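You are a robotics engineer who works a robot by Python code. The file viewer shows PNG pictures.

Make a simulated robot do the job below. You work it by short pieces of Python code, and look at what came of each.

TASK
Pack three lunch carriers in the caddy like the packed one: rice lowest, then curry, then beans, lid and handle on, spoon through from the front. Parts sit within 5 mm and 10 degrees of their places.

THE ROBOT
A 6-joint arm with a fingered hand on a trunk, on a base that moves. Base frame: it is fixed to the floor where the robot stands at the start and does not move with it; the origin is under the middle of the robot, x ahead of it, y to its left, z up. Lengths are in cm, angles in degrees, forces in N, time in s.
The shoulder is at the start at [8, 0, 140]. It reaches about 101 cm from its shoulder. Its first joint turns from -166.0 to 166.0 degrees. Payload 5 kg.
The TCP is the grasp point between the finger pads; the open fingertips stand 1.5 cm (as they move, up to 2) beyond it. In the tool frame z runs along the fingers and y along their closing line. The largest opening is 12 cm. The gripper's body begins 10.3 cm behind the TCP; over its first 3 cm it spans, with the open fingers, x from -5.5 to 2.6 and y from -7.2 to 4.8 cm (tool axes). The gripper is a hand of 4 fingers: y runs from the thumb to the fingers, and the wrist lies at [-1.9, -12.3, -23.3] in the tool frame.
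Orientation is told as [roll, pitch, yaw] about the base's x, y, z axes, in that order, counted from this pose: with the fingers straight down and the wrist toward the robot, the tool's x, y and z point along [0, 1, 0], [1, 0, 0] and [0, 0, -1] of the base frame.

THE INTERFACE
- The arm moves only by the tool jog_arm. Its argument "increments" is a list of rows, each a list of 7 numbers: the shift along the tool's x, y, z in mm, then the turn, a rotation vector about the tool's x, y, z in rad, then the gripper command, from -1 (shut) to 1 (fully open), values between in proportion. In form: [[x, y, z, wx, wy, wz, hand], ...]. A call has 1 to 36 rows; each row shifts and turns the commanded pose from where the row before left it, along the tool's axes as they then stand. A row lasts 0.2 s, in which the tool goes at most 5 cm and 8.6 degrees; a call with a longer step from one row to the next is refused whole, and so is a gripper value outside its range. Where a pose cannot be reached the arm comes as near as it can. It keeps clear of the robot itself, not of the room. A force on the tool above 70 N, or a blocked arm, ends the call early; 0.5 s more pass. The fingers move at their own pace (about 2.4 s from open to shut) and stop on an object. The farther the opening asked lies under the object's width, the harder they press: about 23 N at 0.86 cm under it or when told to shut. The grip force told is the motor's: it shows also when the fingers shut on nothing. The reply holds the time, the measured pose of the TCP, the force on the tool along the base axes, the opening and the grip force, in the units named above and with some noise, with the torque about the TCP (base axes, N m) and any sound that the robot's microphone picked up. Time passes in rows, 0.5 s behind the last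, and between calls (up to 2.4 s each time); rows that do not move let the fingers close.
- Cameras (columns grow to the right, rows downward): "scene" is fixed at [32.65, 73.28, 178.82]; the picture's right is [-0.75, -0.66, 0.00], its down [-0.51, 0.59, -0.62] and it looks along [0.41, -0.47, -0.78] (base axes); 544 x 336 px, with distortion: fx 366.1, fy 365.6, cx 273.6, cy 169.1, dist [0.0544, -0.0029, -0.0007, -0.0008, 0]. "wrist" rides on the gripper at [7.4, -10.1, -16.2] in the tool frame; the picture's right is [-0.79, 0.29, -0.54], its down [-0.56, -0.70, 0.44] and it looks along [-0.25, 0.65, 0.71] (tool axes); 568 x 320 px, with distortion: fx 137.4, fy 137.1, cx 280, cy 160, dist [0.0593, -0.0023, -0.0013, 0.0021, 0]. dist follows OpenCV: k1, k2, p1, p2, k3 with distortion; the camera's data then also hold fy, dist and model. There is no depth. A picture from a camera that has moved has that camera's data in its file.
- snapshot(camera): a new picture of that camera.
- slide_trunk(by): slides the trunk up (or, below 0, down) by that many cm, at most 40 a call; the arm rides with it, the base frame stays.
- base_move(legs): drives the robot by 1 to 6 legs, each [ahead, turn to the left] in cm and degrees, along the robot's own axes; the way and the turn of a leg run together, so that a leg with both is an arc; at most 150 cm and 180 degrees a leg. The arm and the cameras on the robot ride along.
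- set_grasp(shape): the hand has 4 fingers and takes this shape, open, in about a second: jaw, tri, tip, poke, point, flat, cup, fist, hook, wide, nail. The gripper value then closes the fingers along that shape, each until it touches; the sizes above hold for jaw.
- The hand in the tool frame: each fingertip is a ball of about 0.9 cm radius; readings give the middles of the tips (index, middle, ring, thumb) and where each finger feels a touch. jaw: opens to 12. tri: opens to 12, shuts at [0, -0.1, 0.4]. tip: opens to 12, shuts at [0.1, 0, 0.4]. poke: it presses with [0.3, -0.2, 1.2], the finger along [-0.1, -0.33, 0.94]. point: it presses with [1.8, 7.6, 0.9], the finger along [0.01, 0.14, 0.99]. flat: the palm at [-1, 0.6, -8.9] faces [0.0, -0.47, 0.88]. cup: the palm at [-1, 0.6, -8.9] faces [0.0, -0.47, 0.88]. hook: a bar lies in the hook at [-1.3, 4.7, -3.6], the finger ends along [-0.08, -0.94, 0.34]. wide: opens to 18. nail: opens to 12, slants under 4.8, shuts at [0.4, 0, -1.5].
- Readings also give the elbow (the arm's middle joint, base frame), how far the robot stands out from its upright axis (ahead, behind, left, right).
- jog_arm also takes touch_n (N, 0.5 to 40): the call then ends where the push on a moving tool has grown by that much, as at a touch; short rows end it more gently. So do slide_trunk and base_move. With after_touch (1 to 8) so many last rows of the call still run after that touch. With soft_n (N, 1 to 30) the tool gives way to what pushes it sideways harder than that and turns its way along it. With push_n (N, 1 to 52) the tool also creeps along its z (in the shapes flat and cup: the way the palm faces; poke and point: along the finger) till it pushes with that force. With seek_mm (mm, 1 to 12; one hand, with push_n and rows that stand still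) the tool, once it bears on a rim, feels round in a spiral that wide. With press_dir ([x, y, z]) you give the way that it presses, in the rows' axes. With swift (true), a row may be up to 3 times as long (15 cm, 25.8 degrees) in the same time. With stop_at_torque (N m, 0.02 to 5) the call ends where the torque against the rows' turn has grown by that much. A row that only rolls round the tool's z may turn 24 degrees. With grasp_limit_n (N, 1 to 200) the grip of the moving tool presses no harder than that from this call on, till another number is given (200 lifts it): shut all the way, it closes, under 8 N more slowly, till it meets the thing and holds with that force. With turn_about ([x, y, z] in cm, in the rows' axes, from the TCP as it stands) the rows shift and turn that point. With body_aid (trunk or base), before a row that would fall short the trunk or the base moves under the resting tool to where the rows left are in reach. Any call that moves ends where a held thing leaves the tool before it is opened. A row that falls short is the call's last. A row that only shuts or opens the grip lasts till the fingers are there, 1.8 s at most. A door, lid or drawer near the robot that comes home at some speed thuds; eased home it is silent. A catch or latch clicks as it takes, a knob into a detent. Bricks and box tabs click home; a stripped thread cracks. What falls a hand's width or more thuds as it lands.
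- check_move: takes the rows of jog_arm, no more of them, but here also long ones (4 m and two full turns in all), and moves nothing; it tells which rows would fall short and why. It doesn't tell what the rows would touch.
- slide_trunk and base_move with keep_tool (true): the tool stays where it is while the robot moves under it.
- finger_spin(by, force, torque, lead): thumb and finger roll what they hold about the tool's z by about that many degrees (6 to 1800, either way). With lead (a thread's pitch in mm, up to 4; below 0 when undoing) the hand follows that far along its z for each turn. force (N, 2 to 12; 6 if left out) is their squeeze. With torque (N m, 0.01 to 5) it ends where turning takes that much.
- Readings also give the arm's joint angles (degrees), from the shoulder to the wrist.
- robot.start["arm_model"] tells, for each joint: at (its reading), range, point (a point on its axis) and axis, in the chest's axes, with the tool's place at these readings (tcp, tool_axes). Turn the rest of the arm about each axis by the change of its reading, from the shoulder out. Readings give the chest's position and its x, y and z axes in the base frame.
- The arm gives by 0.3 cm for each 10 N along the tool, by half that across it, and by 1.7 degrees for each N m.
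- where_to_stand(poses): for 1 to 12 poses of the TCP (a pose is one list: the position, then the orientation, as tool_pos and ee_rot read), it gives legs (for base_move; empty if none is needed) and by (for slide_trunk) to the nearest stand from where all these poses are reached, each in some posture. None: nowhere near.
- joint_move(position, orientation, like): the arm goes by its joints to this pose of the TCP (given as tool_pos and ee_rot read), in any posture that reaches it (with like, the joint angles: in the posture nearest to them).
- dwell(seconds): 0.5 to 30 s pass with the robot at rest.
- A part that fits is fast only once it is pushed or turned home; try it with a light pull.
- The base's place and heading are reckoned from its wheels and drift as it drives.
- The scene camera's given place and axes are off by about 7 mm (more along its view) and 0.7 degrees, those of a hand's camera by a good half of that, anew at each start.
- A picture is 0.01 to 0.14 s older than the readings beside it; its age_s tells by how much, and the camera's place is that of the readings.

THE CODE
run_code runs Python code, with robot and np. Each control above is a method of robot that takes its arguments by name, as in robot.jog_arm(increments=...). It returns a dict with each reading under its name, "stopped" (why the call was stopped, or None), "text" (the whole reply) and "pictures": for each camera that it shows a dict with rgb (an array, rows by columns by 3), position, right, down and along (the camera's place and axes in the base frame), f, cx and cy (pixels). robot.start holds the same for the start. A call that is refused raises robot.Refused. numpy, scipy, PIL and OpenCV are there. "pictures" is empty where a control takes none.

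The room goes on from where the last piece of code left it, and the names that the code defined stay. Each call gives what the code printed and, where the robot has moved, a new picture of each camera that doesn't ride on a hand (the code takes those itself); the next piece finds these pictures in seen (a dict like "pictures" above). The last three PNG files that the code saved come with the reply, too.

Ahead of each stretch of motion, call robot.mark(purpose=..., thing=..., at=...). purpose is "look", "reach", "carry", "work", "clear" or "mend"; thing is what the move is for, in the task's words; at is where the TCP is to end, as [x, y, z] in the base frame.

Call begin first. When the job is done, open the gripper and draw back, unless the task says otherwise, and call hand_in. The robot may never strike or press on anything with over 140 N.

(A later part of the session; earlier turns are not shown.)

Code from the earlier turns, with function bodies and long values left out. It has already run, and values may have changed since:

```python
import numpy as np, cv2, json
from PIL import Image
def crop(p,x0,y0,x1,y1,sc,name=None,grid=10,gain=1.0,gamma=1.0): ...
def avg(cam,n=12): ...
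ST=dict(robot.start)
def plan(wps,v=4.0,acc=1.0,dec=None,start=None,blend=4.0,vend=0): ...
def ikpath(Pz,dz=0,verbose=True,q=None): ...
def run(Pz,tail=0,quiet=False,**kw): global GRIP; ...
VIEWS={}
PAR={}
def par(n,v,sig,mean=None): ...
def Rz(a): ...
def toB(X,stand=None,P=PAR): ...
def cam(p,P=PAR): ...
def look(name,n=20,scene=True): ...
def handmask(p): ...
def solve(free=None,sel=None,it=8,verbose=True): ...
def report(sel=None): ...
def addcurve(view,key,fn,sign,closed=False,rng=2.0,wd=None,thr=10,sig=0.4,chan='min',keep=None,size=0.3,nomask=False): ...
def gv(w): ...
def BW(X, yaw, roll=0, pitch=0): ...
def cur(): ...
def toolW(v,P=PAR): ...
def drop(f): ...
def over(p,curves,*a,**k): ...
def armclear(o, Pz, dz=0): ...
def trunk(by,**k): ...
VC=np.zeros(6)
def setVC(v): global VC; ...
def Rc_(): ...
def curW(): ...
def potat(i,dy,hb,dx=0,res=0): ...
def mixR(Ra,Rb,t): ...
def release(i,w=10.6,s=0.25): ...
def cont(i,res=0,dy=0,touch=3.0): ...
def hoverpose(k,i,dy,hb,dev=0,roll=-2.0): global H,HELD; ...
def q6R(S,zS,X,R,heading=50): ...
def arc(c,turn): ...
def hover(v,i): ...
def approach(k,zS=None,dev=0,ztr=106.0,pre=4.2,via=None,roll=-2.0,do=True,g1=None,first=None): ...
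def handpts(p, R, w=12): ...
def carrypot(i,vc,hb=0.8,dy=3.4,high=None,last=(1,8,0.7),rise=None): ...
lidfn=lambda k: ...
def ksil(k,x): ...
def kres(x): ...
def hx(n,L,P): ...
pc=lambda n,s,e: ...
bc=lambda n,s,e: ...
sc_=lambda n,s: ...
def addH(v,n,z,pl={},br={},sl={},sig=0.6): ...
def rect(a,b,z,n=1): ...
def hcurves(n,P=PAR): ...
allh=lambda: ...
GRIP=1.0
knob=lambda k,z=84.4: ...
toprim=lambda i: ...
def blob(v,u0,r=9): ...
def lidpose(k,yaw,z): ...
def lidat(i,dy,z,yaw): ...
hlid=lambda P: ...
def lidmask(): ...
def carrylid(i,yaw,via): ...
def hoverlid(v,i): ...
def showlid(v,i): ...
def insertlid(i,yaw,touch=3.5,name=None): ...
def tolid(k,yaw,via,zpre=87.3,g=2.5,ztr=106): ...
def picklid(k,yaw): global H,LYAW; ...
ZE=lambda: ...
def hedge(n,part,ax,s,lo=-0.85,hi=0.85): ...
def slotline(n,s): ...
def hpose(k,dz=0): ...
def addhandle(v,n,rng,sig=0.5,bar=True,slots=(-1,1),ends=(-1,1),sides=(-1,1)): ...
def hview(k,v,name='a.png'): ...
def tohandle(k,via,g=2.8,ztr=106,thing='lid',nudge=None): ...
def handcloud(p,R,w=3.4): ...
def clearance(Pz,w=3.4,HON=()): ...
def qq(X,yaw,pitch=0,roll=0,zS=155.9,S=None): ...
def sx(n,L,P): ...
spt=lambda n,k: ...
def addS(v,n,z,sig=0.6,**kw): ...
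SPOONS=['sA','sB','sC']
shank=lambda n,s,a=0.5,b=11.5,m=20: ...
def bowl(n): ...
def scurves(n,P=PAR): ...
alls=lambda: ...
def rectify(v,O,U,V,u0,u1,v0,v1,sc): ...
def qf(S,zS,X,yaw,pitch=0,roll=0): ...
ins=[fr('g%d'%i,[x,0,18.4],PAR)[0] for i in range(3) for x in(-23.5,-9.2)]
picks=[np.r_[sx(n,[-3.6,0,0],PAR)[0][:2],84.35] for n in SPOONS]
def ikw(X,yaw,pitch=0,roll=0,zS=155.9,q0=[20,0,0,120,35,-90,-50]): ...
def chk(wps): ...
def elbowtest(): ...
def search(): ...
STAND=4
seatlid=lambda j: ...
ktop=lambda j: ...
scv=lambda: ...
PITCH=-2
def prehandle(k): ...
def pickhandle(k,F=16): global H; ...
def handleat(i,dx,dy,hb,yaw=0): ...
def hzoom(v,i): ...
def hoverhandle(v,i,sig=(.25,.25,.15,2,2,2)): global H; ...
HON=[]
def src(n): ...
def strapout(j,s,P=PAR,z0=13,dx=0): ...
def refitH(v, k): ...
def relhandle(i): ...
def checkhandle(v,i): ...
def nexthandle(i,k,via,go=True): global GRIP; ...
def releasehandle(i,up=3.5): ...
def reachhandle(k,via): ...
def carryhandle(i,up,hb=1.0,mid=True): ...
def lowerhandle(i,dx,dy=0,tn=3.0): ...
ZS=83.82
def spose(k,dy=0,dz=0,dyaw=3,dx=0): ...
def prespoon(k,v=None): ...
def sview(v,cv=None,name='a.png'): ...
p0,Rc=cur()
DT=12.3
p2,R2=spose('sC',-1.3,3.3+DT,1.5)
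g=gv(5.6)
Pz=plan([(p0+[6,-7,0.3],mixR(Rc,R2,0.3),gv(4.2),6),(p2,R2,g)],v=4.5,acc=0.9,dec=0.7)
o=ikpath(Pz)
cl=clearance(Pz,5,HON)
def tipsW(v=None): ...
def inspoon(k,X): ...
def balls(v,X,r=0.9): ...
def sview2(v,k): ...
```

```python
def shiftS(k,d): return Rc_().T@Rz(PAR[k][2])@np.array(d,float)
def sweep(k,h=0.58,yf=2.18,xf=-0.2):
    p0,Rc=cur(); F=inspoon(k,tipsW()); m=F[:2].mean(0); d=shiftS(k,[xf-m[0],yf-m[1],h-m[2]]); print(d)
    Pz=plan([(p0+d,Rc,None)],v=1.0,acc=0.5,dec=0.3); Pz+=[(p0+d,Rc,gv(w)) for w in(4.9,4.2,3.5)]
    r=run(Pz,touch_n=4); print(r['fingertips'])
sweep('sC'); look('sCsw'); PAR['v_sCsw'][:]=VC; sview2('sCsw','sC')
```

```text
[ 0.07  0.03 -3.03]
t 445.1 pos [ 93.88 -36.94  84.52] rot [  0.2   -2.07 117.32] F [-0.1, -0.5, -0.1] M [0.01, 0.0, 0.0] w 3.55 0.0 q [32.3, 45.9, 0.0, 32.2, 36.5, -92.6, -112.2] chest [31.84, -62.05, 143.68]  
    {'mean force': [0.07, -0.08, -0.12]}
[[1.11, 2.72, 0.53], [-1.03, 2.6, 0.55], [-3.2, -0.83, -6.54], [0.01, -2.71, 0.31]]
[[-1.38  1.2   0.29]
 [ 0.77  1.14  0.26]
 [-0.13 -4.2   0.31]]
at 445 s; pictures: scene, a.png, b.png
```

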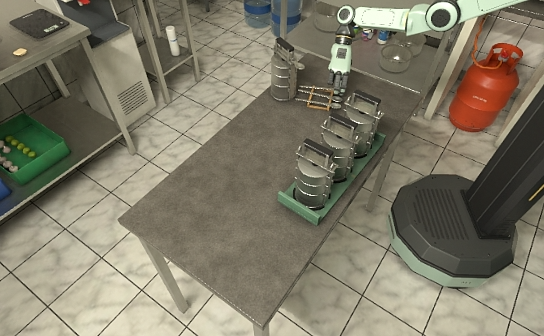

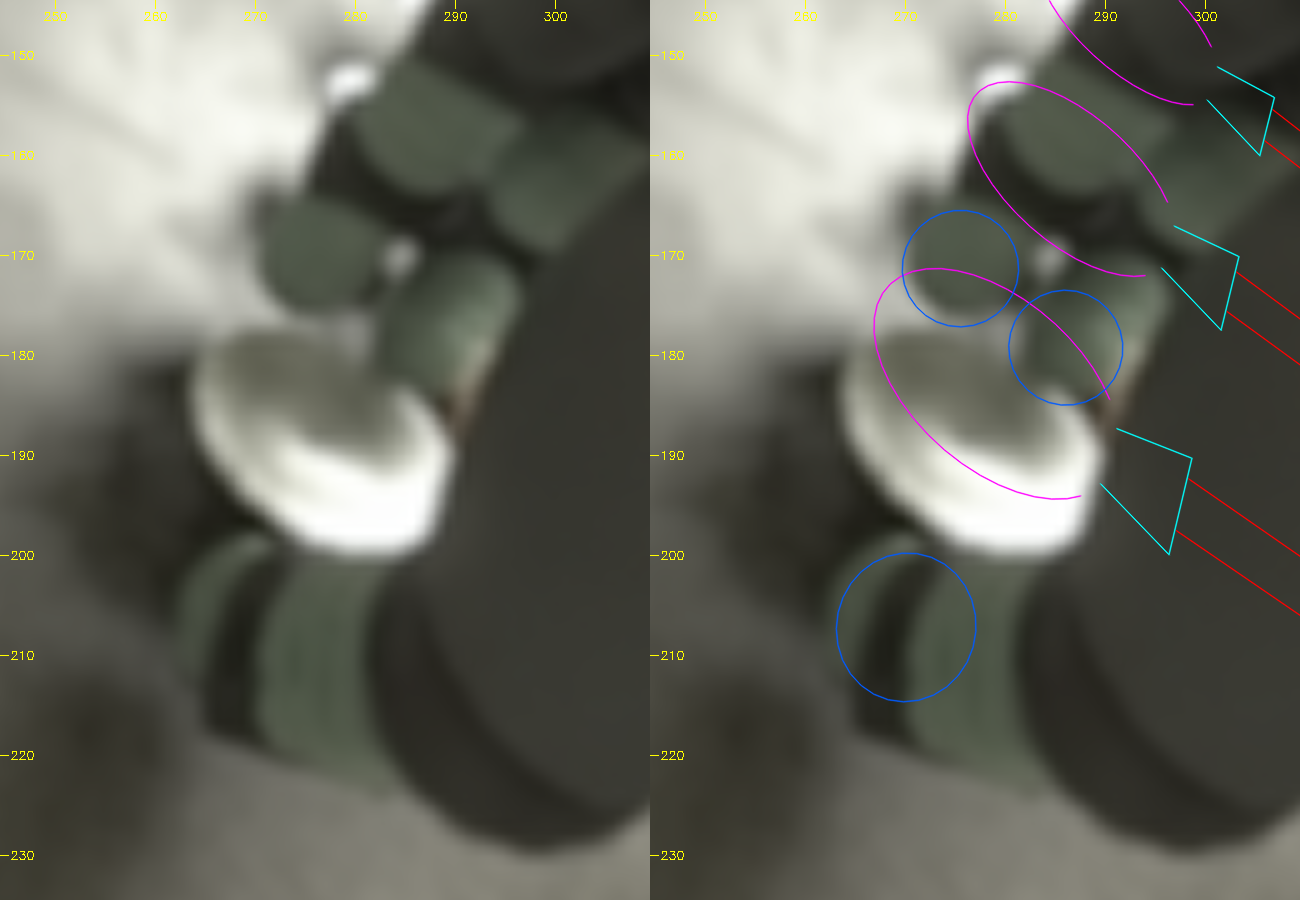

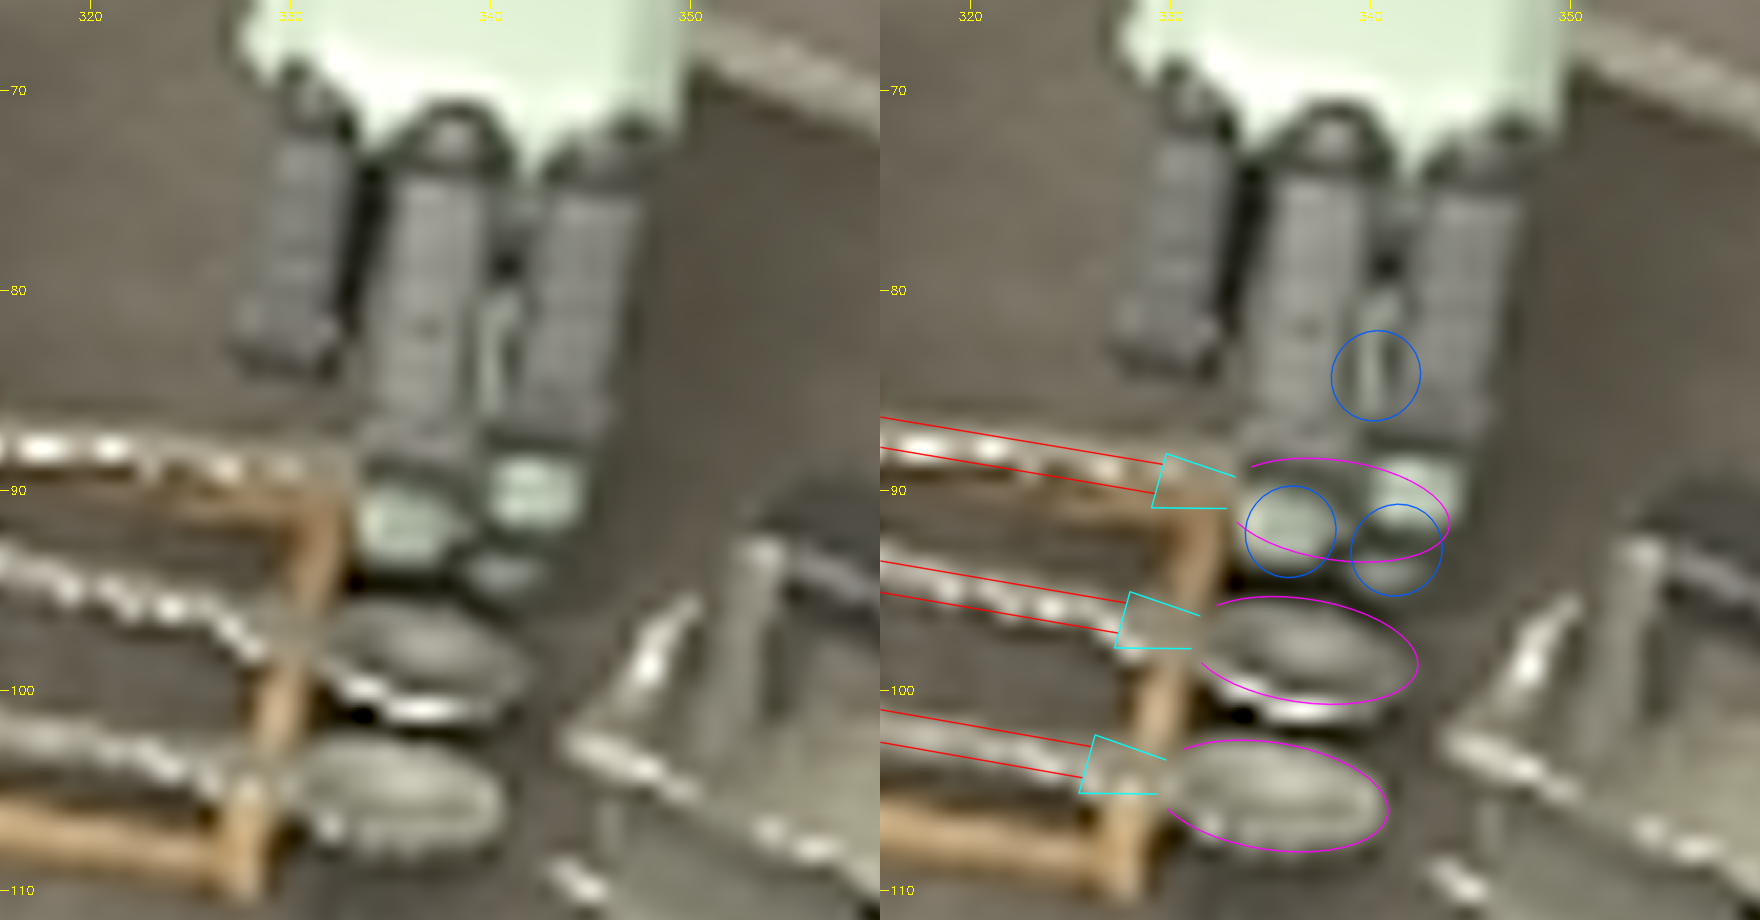

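```python
def thumbmask(w=3.4):
    m=np.zeros((320,568),np.uint8)
    cv2.fillPoly(m,[np.array([(260,207),(268,198),(274,201),(285,201),(288,190),(281,183),(276,178),(268,175),(270,160),(280,145),(312,118),(335,110),(390,125),(440,130),(520,155),(568,145),(568,320),(450,320),(420,280),(353,200),(312,229),(298,232),(284,226),(264,220)],np.int32)],1); return m
def fitspoon(v,n,rngs=(4,2.5,1.2),scene=True,free=None):
    VIEWS[v]['mask']=thumbmask()
    for rng in rngs:
        addcurve(v,n+'bowl',bowl(n),0,rng=rng,chan='min',thr=20,sig=0.5)
        for s in(-1,1): addcurve(v,n+'sh%d'%s,shank(n,s,5,11.5,14),0,rng=min(rng,2.2),chan='min',thr=12,sig=0.4)
        solve(free or [n],sel=lambda k:k[0] in(v,v+'_s'),verbose=rng==rngs[-1])
    report(lambda k:k[0] in(v,v+'_s'))
SOLD={n:PAR[n].copy() for n in SPOONS}
drop(lambda k:k[1][:2] in('sC','sB'))
f=PAR['sC']; par('sC',[*(f[:2]+(Rz(f[2])@[0,-0.7,0])[:2]),f[2]+5.5],[.5,.5,4])
fitspoon('sCsw','sC'); print(inspoon('sC',tipsW())); sview('sCsw')
bx=(290,66,360,112); Image.fromarray(np.hstack([crop(cam('sCsw_s'),*bx,13,gamma=.8),over(cam('sCsw_s'),alls(),bx,13)])).save('b.png')
```

```text
sC [ 95.7  -32.86  32.94] +- [0.02 0.02 0.12]
('sCsw', 'sCbowl') 23 med 0.15 rms 0.25 
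('sCsw', 'sCsh-1') 10 med 0.07 rms 0.11 
('sCsw', 'sCsh1') 8 med 0.05 rms 0.08 
[[-1.1   2.4   0.29]
 [ 1.02  2.09  0.26]
 [-0.49 -3.11  0.31]]
at 445 s; pictures: a.png, b.png
```

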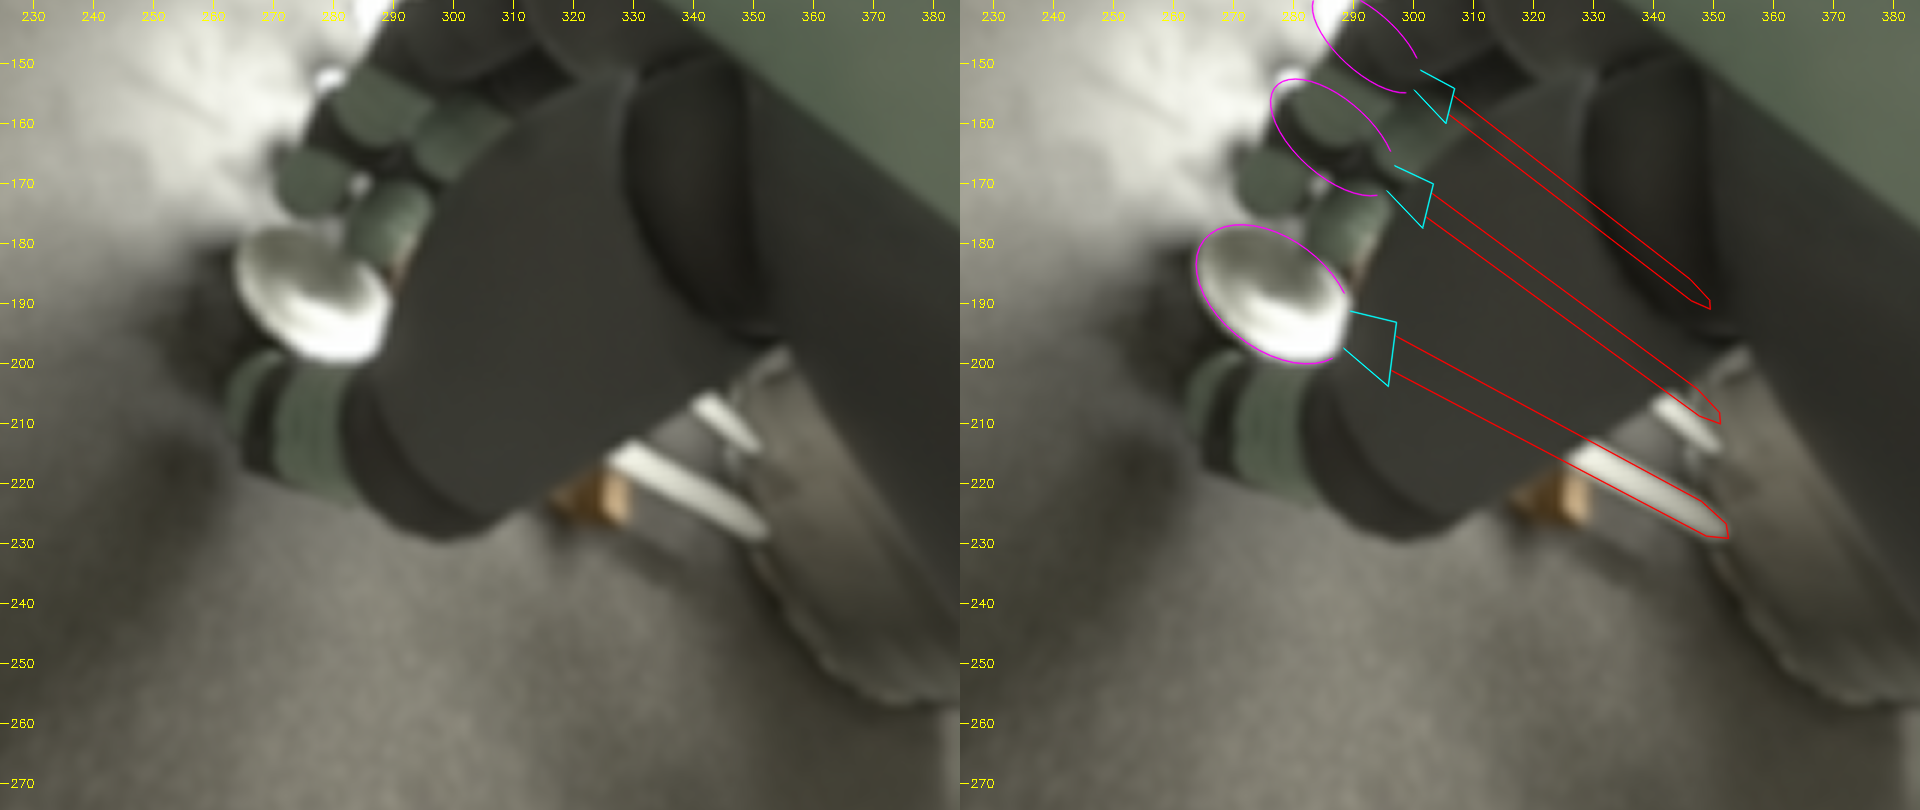

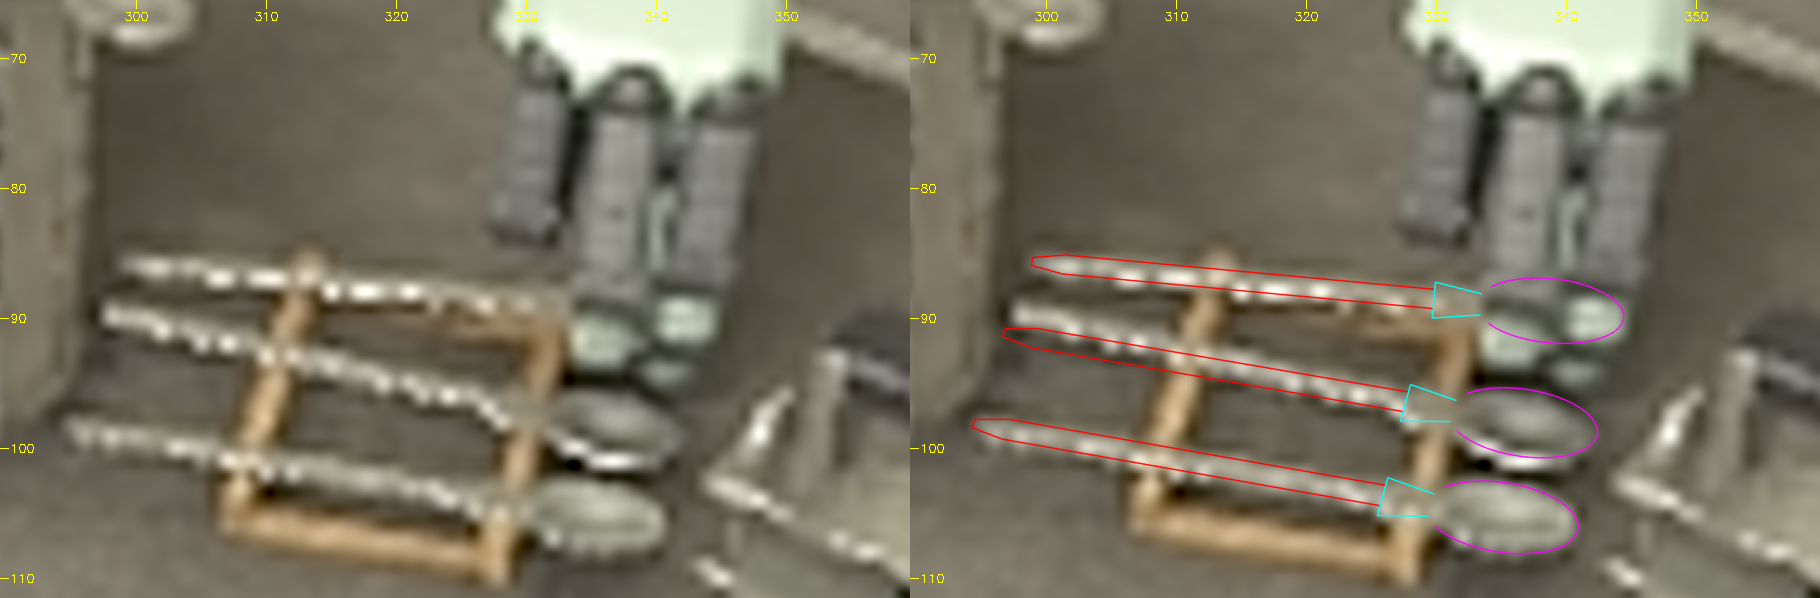

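```python
p0,Rc=cur(); p2,R2=spose('sC',0.0,0,0,-0.12); print(p2-p0)
Pz=[(p0,Rc,GRIP),(p0+(p2-p0)*[.45,.45,.1],mixR(Rc,R2,.3),GRIP),(p0+(p2-p0)*[.9,.9,.6],mixR(Rc,R2,.75),GRIP),(p2,R2,GRIP)]
ikpath(Pz); r=run(Pz); print(inspoon('sC',tipsW()))
```

```text
[-0.18  0.49 -0.31]
rows 3 ikerr 0.01 qmin [  31.   46.    0.   21.   35.  -92. -119.] qmax [  32.   51.    0.   32.   37.  -90. -112.] dq 5.0 elbow zmin [ 70. -52. 118.]
t 446.2 pos [ 93.86 -36.54  84.2 ] rot [ -0.22  -1.89 122.53] F [0.0, -0.1, 0.3] M [-0.01, 0.02, -0.01] w 3.5 0.0 q [31.3, 50.1, 0.0, 23.4, 35.2, -90.9, -118.6] chest [31.95, -61.94, 143.61]  
[[-1.15  2.66 -0.05]
 [ 0.99  2.55 -0.06]
 [-0.05 -2.77 -0.  ]]
at 446 s; pictures: scene
```

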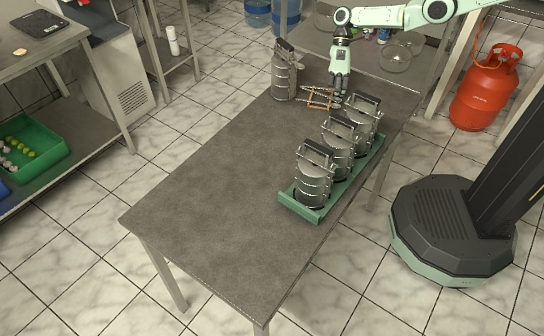

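```python
look('sCdn',n=10); PAR['v_sCdn'][:]=VC
p0,Rc=cur(); r=run([(p0,Rc,GRIP)]+[(p0,Rc,gv(1.6))]*3,grasp_limit_n=14); print(r['fingertips'])
look('sCg'); PAR['v_sCg'][:]=VC
bx=(250,155,365,245)
Image.fromarray(np.hstack([over(cam('sCdn'),scurves('sC'),bx,8),over(cam('sCg'),scurves('sC'),bx,8)])).save('a.png')
bx=(290,66,360,112); Image.fromarray(np.hstack([over(cam('sCdn_s'),alls(),bx,13),over(cam('sCg_s'),alls(),bx,13)])).save('b.png')
```

```text
t 447.9 pos [ 93.84 -36.54  84.24] rot [ -0.21  -1.88 122.51] F [0.1, -0.6, -0.3] M [0.04, -0.02, -0.02] w 1.35 5.9 q [31.3, 50.0, 0.0, 23.6, 35.2, -91.0, -118.5] chest [31.92, -61.94, 143.61]  
    {'mean force': [-0.01, 0.01, 0.23]}
[[1.05, 1.04, 0.34], [-1.15, 1.27, 0.2], [-3.34, -0.77, -7.6], [0.13, -0.6, -0.04]]
at 448 s; pictures: scene, a.png, b.png
```

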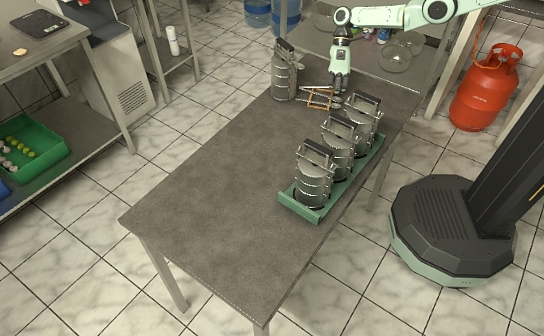

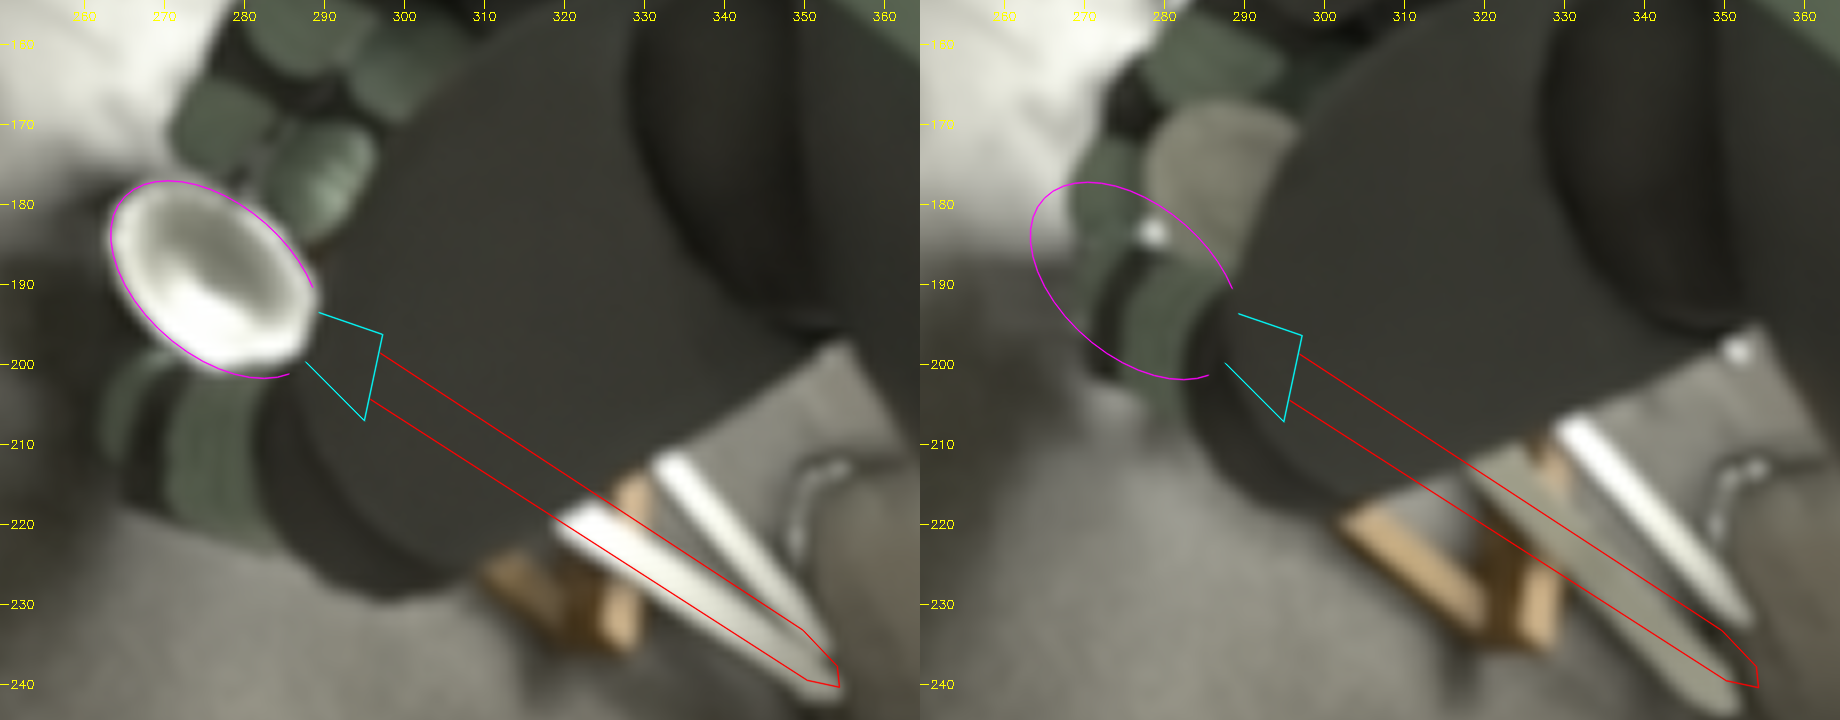

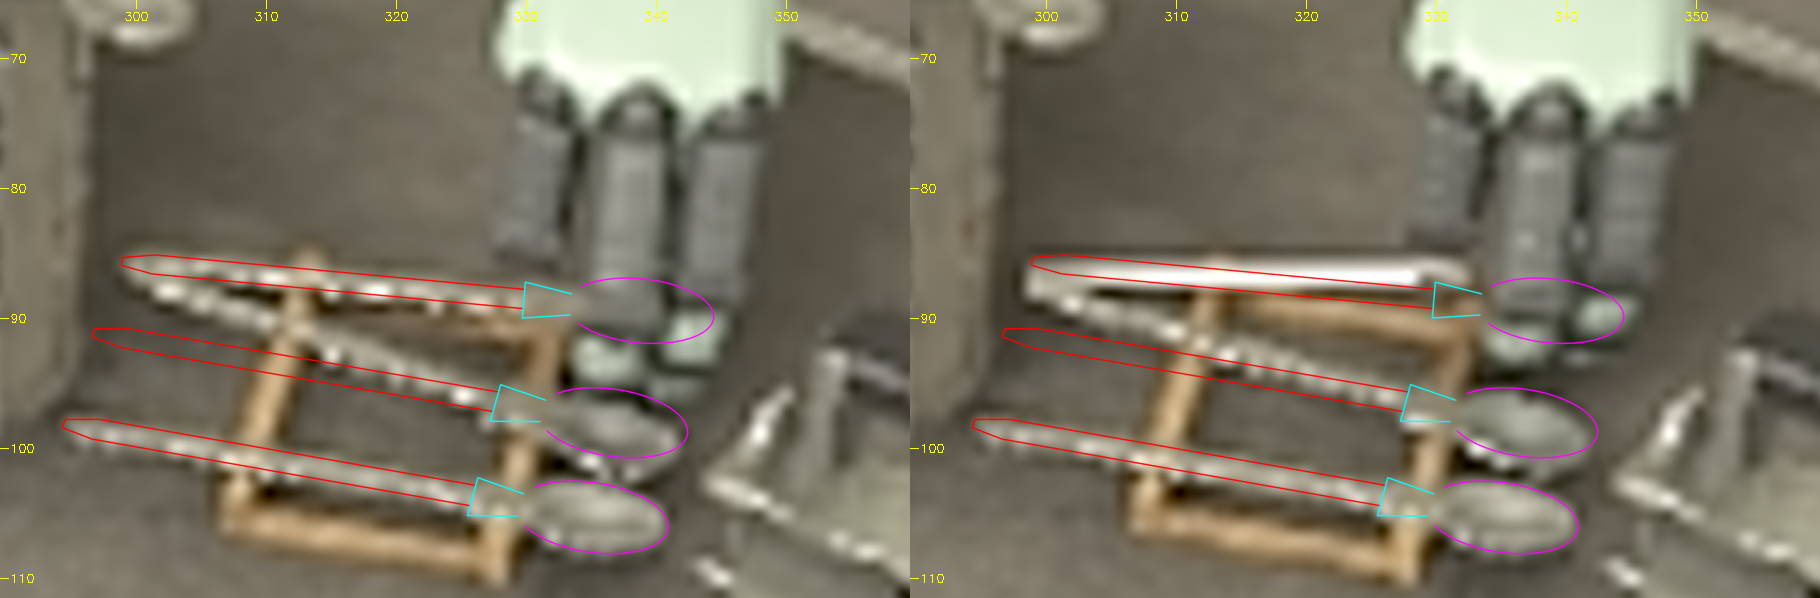

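```python
bx=(250,150,365,250)
Image.fromarray(np.hstack([crop(cam('sCdn'),*bx,8,gamma=.7),crop(cam('sCg'),*bx,8,gamma=.6)])).save('a.png')
s=avg('scene',30); pm2=dict(cam('sCg_s')); pm2['rgb']=s['rgb']
bx=(292,70,352,112); Image.fromarray(np.vstack([crop(cam('sCdn_s'),*bx,20,gamma=.8),crop(pm2,*bx,20,gamma=.8)])).save('b.png')
print(ST['text'])
```

```text
time: 447.9
tool_pos: [93.61, -36.42, 84.16]
ee_rot: [-0.2, -1.9, 122.6]
ft_force: [0.1, -0.6, -0.3]
mean force: [-0.01, 0.01, 0.23]
moment: [0.04, -0.02, -0.02]
gripper_width: 1.35
gripper_force: 5.9
shape: tri
fingertips: [[1.05, 1.04, 0.34], [-1.15, 1.27, 0.2], [-3.34, -0.77, -7.6], [0.13, -0.6, -0.04]]
joint angles: [31.3, 50.0, 0.0, 23.6, 35.2, -91.0, -118.5]
elbow: [71.4, -51.35, 120.53]
joints allow a turn about the tool's z of: [220.0, 0.0]
trunk travel left (down, up): [-71.6, 12.4]
robot x, y, heading: [31.83, -62.14, 40.3]
stands out: [69.8, 29.6, 33.8, 40.6]
chest position: [31.92, -61.94, 143.61]
chest axes: [[0.7616, 0.648, -0.0001], [-0.648, 0.7616, 0.0001], [0.0001, 0.0, 1.0]]
at 448 s; pictures: a.png, b.png
```

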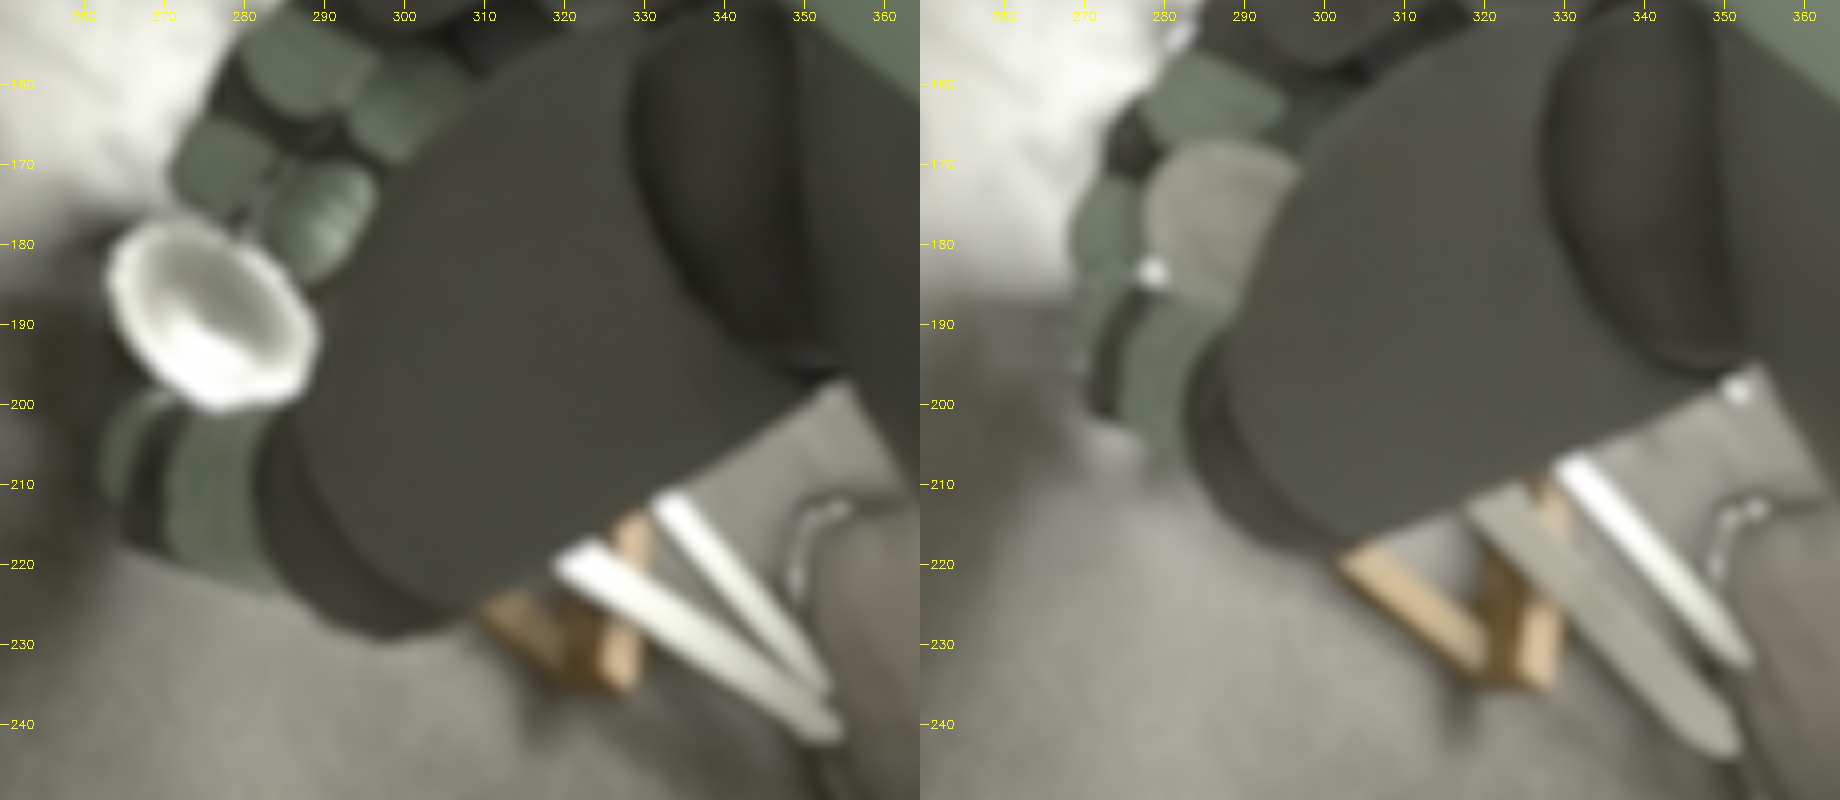

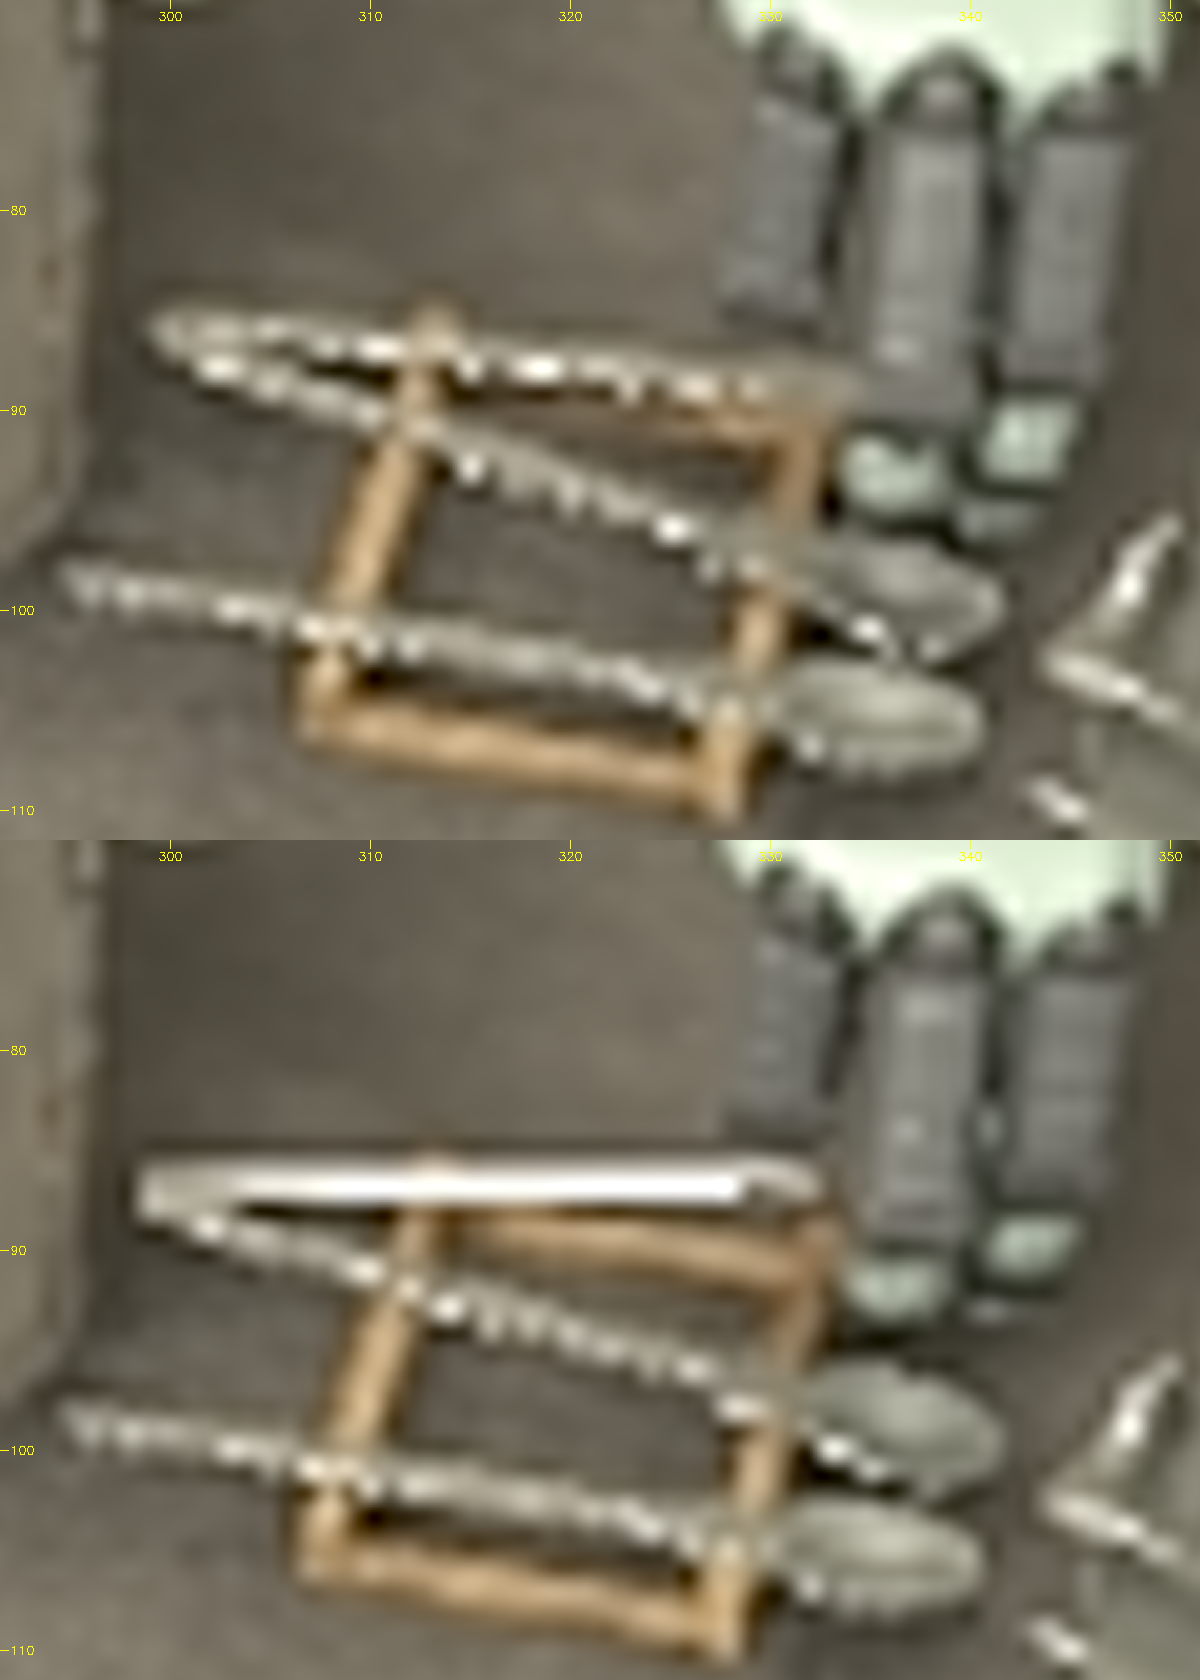

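```python
p0,Rc=cur(); robot.mark(purpose='mend',thing='spoon',at=(p0+[0,0,0.2]).round(1).tolist())
ws=[1.9,2.25,2.6,2.95,3.3,3.65]
Pz=[(p0,Rc,GRIP)]+[(p0+[0,0,0.2*(k+1)/len(ws)],Rc,gv(w)) for k,w in enumerate(ws)]
r=run(Pz,grasp_limit_n=4); print(r['fingertips'],inspoon('sC',tipsW()))
look('sCop'); PAR['v_sCop'][:]=VC
def sview3(v,cv=None):
    cv=alls() if cv is None else cv; bx=(250,150,365,250)
    Image.fromarray(np.hstack([crop(cam(v),*bx,8,gamma=.7),over(cam(v),cv,bx,8)])).save('a.png')
    bx=(290,72,352,114); Image.fromarray(np.hstack([crop(cam(v+'_s'),*bx,15,gamma=.8),over(cam(v+'_s'),cv,bx,15)])).save('b.png')
sview3('sCop')
```

```text
t 451.1 pos [ 93.78 -36.53  84.28] rot [ -0.18  -1.85 122.53] F [0.5, 0.8, -1.0] M [0.01, 0.02, -0.02] w 3.57 0.1 q [31.3, 50.1, 0.0, 23.5, 35.2, -91.0, -118.5] chest [31.92, -61.94, 143.61]  
[[1.2, 2.78, 0.55], [-1.19, 2.64, 0.41], [-3.29, -0.8, -6.45], [0.03, -2.77, 0.37]] [[-1.3   2.77  0.01]
 [ 1.09  2.62  0.15]
 [-0.13 -2.79  0.01]]
at 451 s; pictures: scene, a.png, b.png
```

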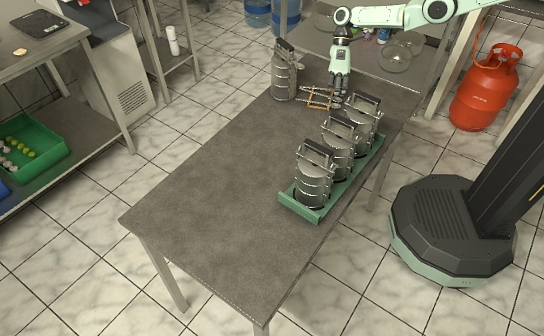

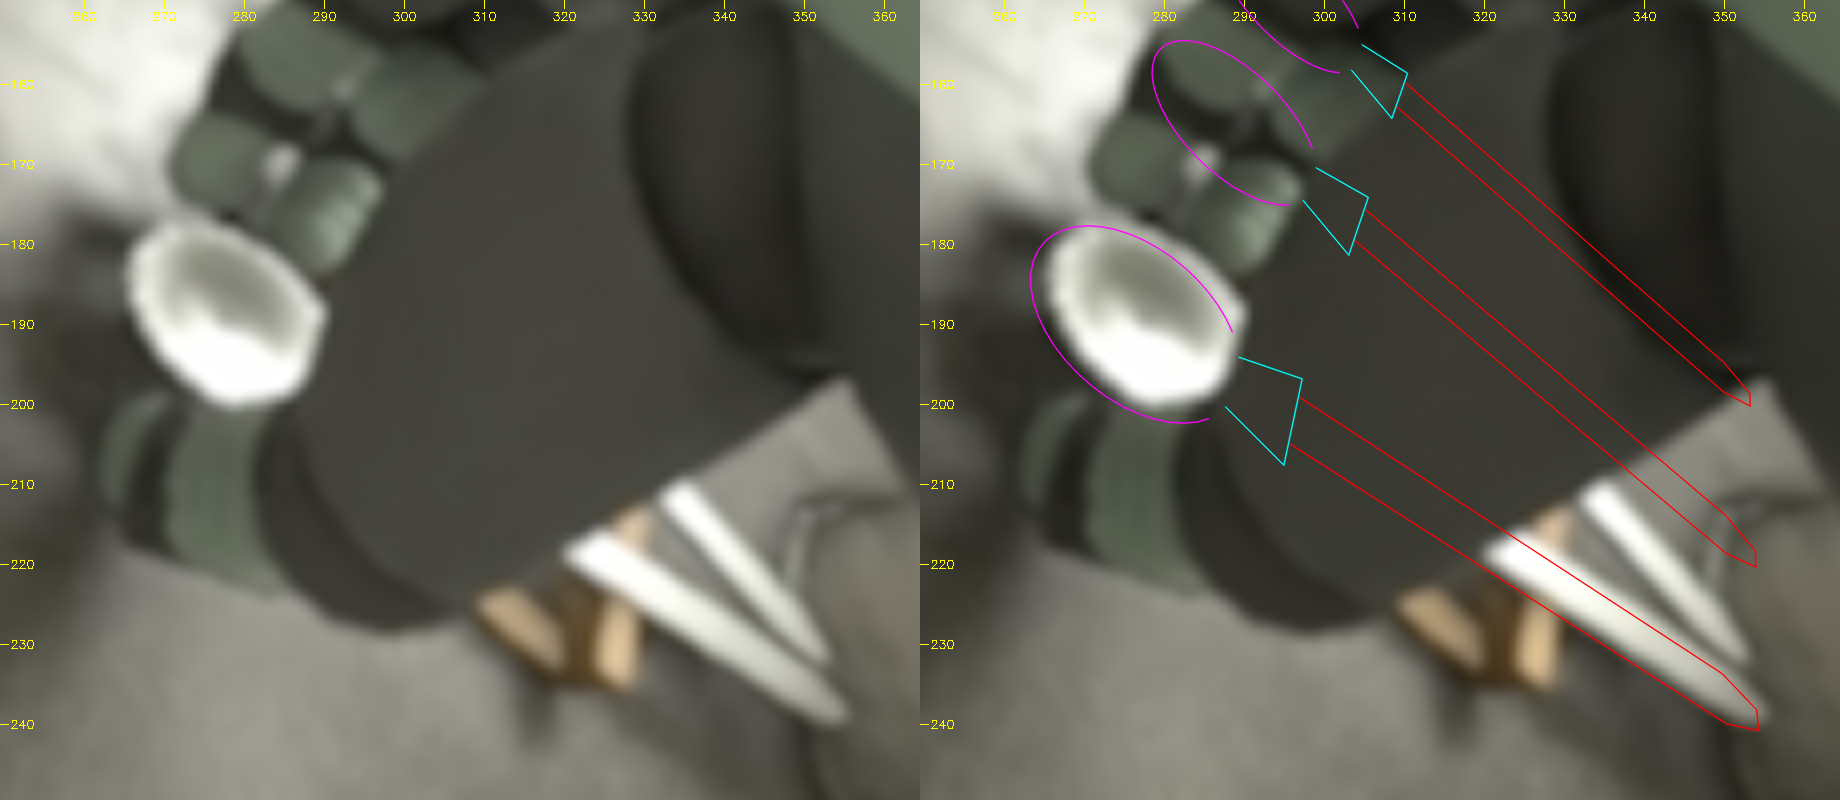

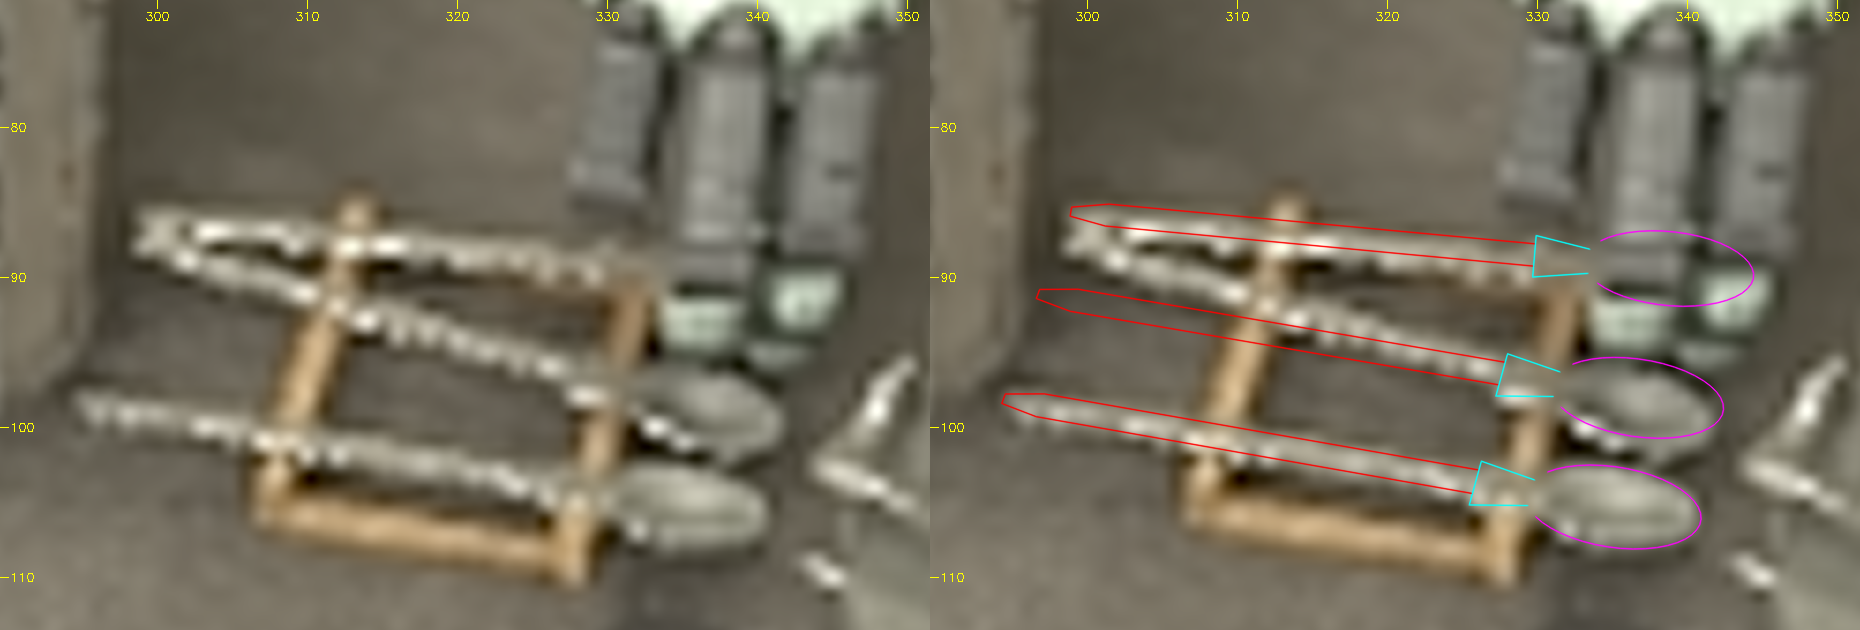

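```python
drop(lambda k:k[1][:2]=='sC'); f=PAR['sC']; par('sC',[*(f[:2]+(Rz(f[2])@[0.25,0.15,0])[:2]),f[2]],[.5,.5,4])
fitspoon('sCop','sC',rngs=(2.5,1.2)); print(inspoon('sC',tipsW()))
# height from apparent size: free z
f=PAR['sC']; par('hs',[f[0],f[1],PAR['zsp'][0],f[2],0,0],[.5,.5,.6,3,1,1])
def addtip(v,n):
    d=PAR['sd']; fn=lambda P: sx(n,np.c_[np.linspace(d[0]-.05,d[0]+.0,4)*0+d[0],np.linspace(-.12,.12,4),np.zeros(4)],P)
    return addcurve(v,n+'tip',fn,0,rng=2.0,chan='min',thr=8,sig=0.5)
for rng in(1.5,1.2):
    addcurve('sCop','hsbowl',bowl('hs'),0,rng=rng,chan='min',thr=20,sig=0.4)
    for s in(-1,1): addcurve('sCop','hssh%d'%s,shank('hs',s,5,11.5,14),0,rng=rng,chan='min',thr=12,sig=0.4)
    addtip('sCop','hs'); addcurve('sCop_s','hsline',shank('hs',0,0.5,9,16),1,rng=1.2,chan='min',thr=8,sig=0.5,size=0.5)
    solve(['hs'])
report(lambda k:k[1][:2]=='hs'); drop(lambda k:k[1][:2]=='hs')
X=tipsW('sCop'); bx=(255,155,305,215)
Image.fromarray(np.hstack([crop(cam('sCop'),*bx,16,gamma=.7),over(cam('sCop'),scurves('sC')+balls('sCop',X),bx,16)])).save('a.png')
bx=(326,82,350,104); Image.fromarray(np.hstack([crop(cam('sCop_s'),*bx,36,gamma=.8),over(cam('sCop_s'),scurves('sC')+balls('sCop_s',X),bx,36)])).save('b.png')
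```

```text
sC [ 95.83 -32.49  32.77] +- [0.03 0.02 0.13]
('sCop', 'sCbowl') 18 med 0.08 rms 0.22 
('sCop', 'sCsh-1') 12 med 0.05 rms 0.12 
('sCop', 'sCsh1') 11 med 0.16 rms 0.25 
[[-1.62  2.51  0.01]
 [ 0.77  2.37  0.15]
 [-0.43 -3.04  0.01]]
hs [ 95.83 -32.39  83.81  32.6    0.06  -0.31] +- [0.02 0.05 0.06 0.22 0.91 0.3 ]
hs [ 95.83 -32.39  83.81  32.6    0.07  -0.3 ] +- [0.02 0.05 0.06 0.22 0.91 0.29]
('sCop', 'hsbowl') 18 med 0.10 rms 0.17 
('sCop', 'hssh-1') 12 med 0.05 rms 0.11 
('sCop', 'hssh1') 11 med 0.15 rms 0.25 
('sCop', 'hstip') 4 med 0.05 rms 0.05 
('sCop_s', 'hsline') 16 med 0.16 rms 0.22
at 451 s; pictures: a.png, b.png
```

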